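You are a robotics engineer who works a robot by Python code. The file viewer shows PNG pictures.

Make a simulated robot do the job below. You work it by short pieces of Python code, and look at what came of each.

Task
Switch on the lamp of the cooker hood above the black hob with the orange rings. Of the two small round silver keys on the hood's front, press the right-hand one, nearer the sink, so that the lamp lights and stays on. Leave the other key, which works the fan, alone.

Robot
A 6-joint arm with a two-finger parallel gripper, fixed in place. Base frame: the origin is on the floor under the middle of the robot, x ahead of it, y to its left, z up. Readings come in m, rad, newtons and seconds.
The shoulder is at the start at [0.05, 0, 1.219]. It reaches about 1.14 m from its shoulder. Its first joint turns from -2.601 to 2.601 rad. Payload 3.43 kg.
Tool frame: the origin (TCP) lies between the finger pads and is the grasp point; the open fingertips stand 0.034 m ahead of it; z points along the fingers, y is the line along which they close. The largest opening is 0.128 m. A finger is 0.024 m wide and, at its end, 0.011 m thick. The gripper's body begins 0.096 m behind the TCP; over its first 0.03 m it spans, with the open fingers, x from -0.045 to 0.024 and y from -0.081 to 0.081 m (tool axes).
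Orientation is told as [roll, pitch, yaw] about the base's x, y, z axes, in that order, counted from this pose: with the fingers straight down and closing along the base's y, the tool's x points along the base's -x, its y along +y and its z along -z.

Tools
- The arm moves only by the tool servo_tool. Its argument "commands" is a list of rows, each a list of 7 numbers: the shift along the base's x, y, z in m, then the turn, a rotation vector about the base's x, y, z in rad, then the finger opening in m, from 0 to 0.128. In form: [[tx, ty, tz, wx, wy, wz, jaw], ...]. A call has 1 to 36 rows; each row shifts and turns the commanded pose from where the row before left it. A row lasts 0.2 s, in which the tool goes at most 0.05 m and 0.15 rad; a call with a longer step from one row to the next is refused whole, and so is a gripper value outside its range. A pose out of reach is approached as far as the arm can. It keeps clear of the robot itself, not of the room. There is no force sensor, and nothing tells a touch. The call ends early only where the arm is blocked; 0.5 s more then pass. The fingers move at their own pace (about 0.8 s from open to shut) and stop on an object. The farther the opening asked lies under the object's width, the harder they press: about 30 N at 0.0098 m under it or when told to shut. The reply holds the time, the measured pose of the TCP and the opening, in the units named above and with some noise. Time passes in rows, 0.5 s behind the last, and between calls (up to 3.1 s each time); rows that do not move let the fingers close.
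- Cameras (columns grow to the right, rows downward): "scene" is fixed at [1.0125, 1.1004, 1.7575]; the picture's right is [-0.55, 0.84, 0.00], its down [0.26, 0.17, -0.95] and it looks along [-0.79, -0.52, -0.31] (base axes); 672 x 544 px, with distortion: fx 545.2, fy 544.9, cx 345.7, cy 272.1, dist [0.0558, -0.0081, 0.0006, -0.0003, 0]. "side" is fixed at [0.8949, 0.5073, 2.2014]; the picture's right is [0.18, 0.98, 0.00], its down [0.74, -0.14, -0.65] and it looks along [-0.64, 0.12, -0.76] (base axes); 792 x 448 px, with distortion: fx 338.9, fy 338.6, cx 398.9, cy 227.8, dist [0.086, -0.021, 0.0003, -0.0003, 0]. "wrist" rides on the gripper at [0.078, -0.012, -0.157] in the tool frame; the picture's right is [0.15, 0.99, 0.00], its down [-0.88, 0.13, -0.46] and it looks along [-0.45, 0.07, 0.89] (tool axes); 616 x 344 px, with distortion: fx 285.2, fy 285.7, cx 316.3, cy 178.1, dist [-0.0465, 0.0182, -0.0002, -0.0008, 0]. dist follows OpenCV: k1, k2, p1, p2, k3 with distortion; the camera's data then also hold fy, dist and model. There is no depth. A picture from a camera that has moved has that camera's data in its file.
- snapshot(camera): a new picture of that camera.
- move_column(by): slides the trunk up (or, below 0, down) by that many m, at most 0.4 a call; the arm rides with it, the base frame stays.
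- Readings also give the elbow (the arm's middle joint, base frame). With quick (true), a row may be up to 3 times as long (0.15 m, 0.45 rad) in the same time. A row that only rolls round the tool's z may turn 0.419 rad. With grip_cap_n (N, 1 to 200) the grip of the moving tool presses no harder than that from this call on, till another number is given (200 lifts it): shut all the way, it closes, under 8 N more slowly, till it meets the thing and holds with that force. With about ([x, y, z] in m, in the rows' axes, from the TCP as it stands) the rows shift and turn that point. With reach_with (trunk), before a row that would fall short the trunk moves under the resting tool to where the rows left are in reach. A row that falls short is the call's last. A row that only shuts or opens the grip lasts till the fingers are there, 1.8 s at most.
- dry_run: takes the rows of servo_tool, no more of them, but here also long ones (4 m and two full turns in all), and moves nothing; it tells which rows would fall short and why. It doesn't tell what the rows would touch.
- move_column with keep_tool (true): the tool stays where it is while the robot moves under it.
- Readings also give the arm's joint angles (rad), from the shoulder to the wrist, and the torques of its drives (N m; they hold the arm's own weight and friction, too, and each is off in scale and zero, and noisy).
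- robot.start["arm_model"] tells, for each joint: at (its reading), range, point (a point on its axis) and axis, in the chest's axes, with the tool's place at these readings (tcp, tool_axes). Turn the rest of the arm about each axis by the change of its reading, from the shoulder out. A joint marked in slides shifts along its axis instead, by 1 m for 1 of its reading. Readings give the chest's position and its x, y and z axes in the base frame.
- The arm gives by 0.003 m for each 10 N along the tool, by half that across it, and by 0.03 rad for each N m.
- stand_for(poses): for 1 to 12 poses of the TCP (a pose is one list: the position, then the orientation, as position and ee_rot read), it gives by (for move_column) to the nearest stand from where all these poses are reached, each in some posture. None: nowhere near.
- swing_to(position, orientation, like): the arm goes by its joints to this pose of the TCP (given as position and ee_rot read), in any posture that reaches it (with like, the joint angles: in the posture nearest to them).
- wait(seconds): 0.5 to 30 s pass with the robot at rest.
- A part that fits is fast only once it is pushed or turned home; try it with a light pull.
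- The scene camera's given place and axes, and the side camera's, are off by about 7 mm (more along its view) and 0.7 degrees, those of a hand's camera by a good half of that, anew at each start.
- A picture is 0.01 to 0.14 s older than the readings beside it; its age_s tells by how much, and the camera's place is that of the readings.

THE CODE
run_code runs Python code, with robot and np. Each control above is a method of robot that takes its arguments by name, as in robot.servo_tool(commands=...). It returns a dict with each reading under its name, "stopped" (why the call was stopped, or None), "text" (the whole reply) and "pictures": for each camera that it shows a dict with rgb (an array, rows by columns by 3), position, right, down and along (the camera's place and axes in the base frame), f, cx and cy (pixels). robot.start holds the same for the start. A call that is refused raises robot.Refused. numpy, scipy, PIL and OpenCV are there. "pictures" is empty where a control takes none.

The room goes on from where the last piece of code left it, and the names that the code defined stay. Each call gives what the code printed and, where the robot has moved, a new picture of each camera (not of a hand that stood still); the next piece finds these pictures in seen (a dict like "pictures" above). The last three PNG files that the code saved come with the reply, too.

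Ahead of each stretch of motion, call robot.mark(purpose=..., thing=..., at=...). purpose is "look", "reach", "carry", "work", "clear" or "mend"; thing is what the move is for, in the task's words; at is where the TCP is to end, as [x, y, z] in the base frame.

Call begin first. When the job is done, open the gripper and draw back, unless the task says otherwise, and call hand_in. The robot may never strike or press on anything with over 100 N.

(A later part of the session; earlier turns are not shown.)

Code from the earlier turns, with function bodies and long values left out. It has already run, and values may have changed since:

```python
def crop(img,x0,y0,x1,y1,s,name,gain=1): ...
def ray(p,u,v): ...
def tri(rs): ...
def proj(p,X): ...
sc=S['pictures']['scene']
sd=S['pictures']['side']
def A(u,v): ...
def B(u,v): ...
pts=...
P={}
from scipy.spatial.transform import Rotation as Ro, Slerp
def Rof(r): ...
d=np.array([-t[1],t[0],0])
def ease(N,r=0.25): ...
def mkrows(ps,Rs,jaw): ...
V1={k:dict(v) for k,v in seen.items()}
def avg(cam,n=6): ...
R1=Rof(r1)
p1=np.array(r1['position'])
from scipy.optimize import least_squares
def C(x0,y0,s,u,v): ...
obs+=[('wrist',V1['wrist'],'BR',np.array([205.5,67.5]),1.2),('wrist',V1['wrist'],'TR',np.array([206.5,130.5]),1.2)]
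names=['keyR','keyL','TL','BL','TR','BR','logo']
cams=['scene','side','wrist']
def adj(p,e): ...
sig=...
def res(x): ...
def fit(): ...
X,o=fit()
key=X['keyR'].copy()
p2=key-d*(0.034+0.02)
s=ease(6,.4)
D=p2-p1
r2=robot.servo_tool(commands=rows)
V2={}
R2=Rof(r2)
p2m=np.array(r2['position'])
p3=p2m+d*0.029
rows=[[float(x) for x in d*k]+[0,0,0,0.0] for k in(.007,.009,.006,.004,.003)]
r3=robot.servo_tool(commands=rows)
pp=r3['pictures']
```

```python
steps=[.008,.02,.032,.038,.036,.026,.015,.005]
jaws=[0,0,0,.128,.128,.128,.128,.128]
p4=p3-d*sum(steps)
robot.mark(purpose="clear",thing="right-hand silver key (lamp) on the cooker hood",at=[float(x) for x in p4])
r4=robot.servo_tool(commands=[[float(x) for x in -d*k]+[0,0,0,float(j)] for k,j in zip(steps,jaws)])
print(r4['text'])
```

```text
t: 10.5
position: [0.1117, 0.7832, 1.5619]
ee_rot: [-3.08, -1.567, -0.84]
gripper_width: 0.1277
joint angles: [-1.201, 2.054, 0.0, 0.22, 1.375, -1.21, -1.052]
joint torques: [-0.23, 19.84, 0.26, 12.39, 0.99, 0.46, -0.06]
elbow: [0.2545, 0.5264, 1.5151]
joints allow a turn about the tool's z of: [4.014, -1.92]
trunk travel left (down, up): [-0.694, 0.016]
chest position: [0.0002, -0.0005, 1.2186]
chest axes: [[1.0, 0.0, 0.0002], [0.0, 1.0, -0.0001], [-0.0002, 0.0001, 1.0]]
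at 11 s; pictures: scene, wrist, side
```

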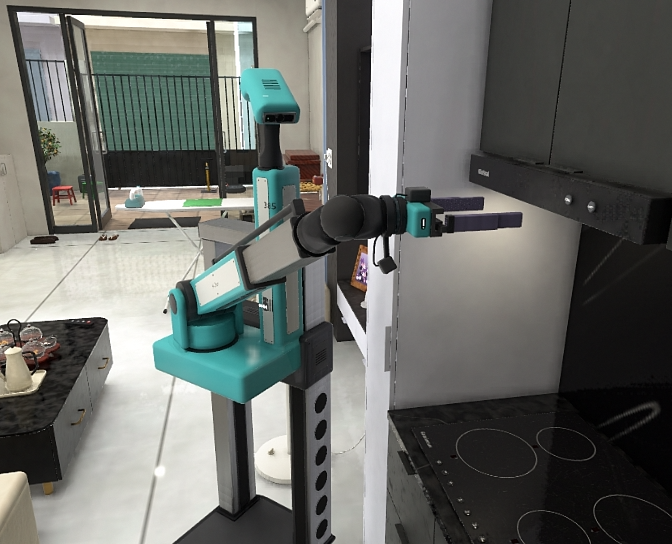

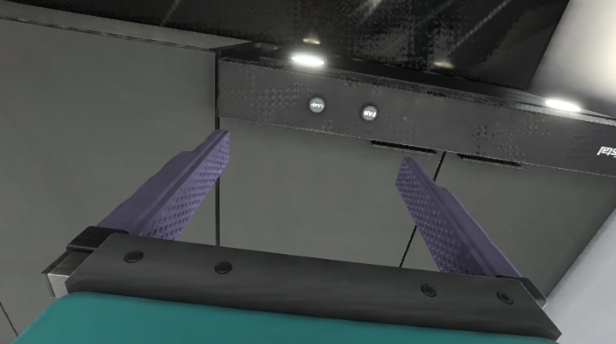

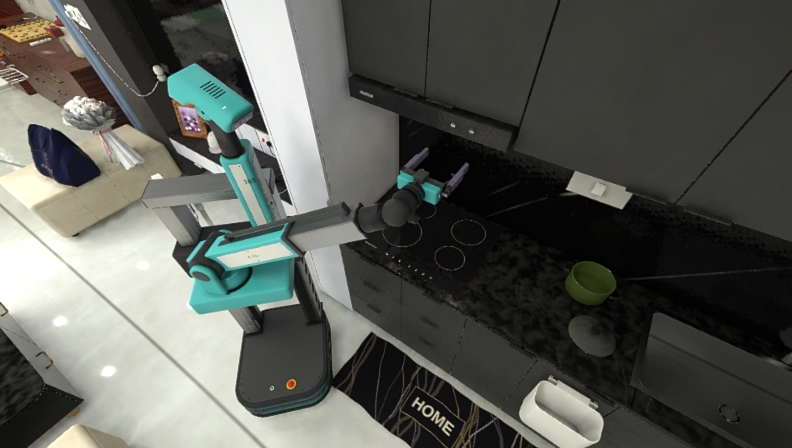

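Request:
hand_in()

```text
Handed in.
```

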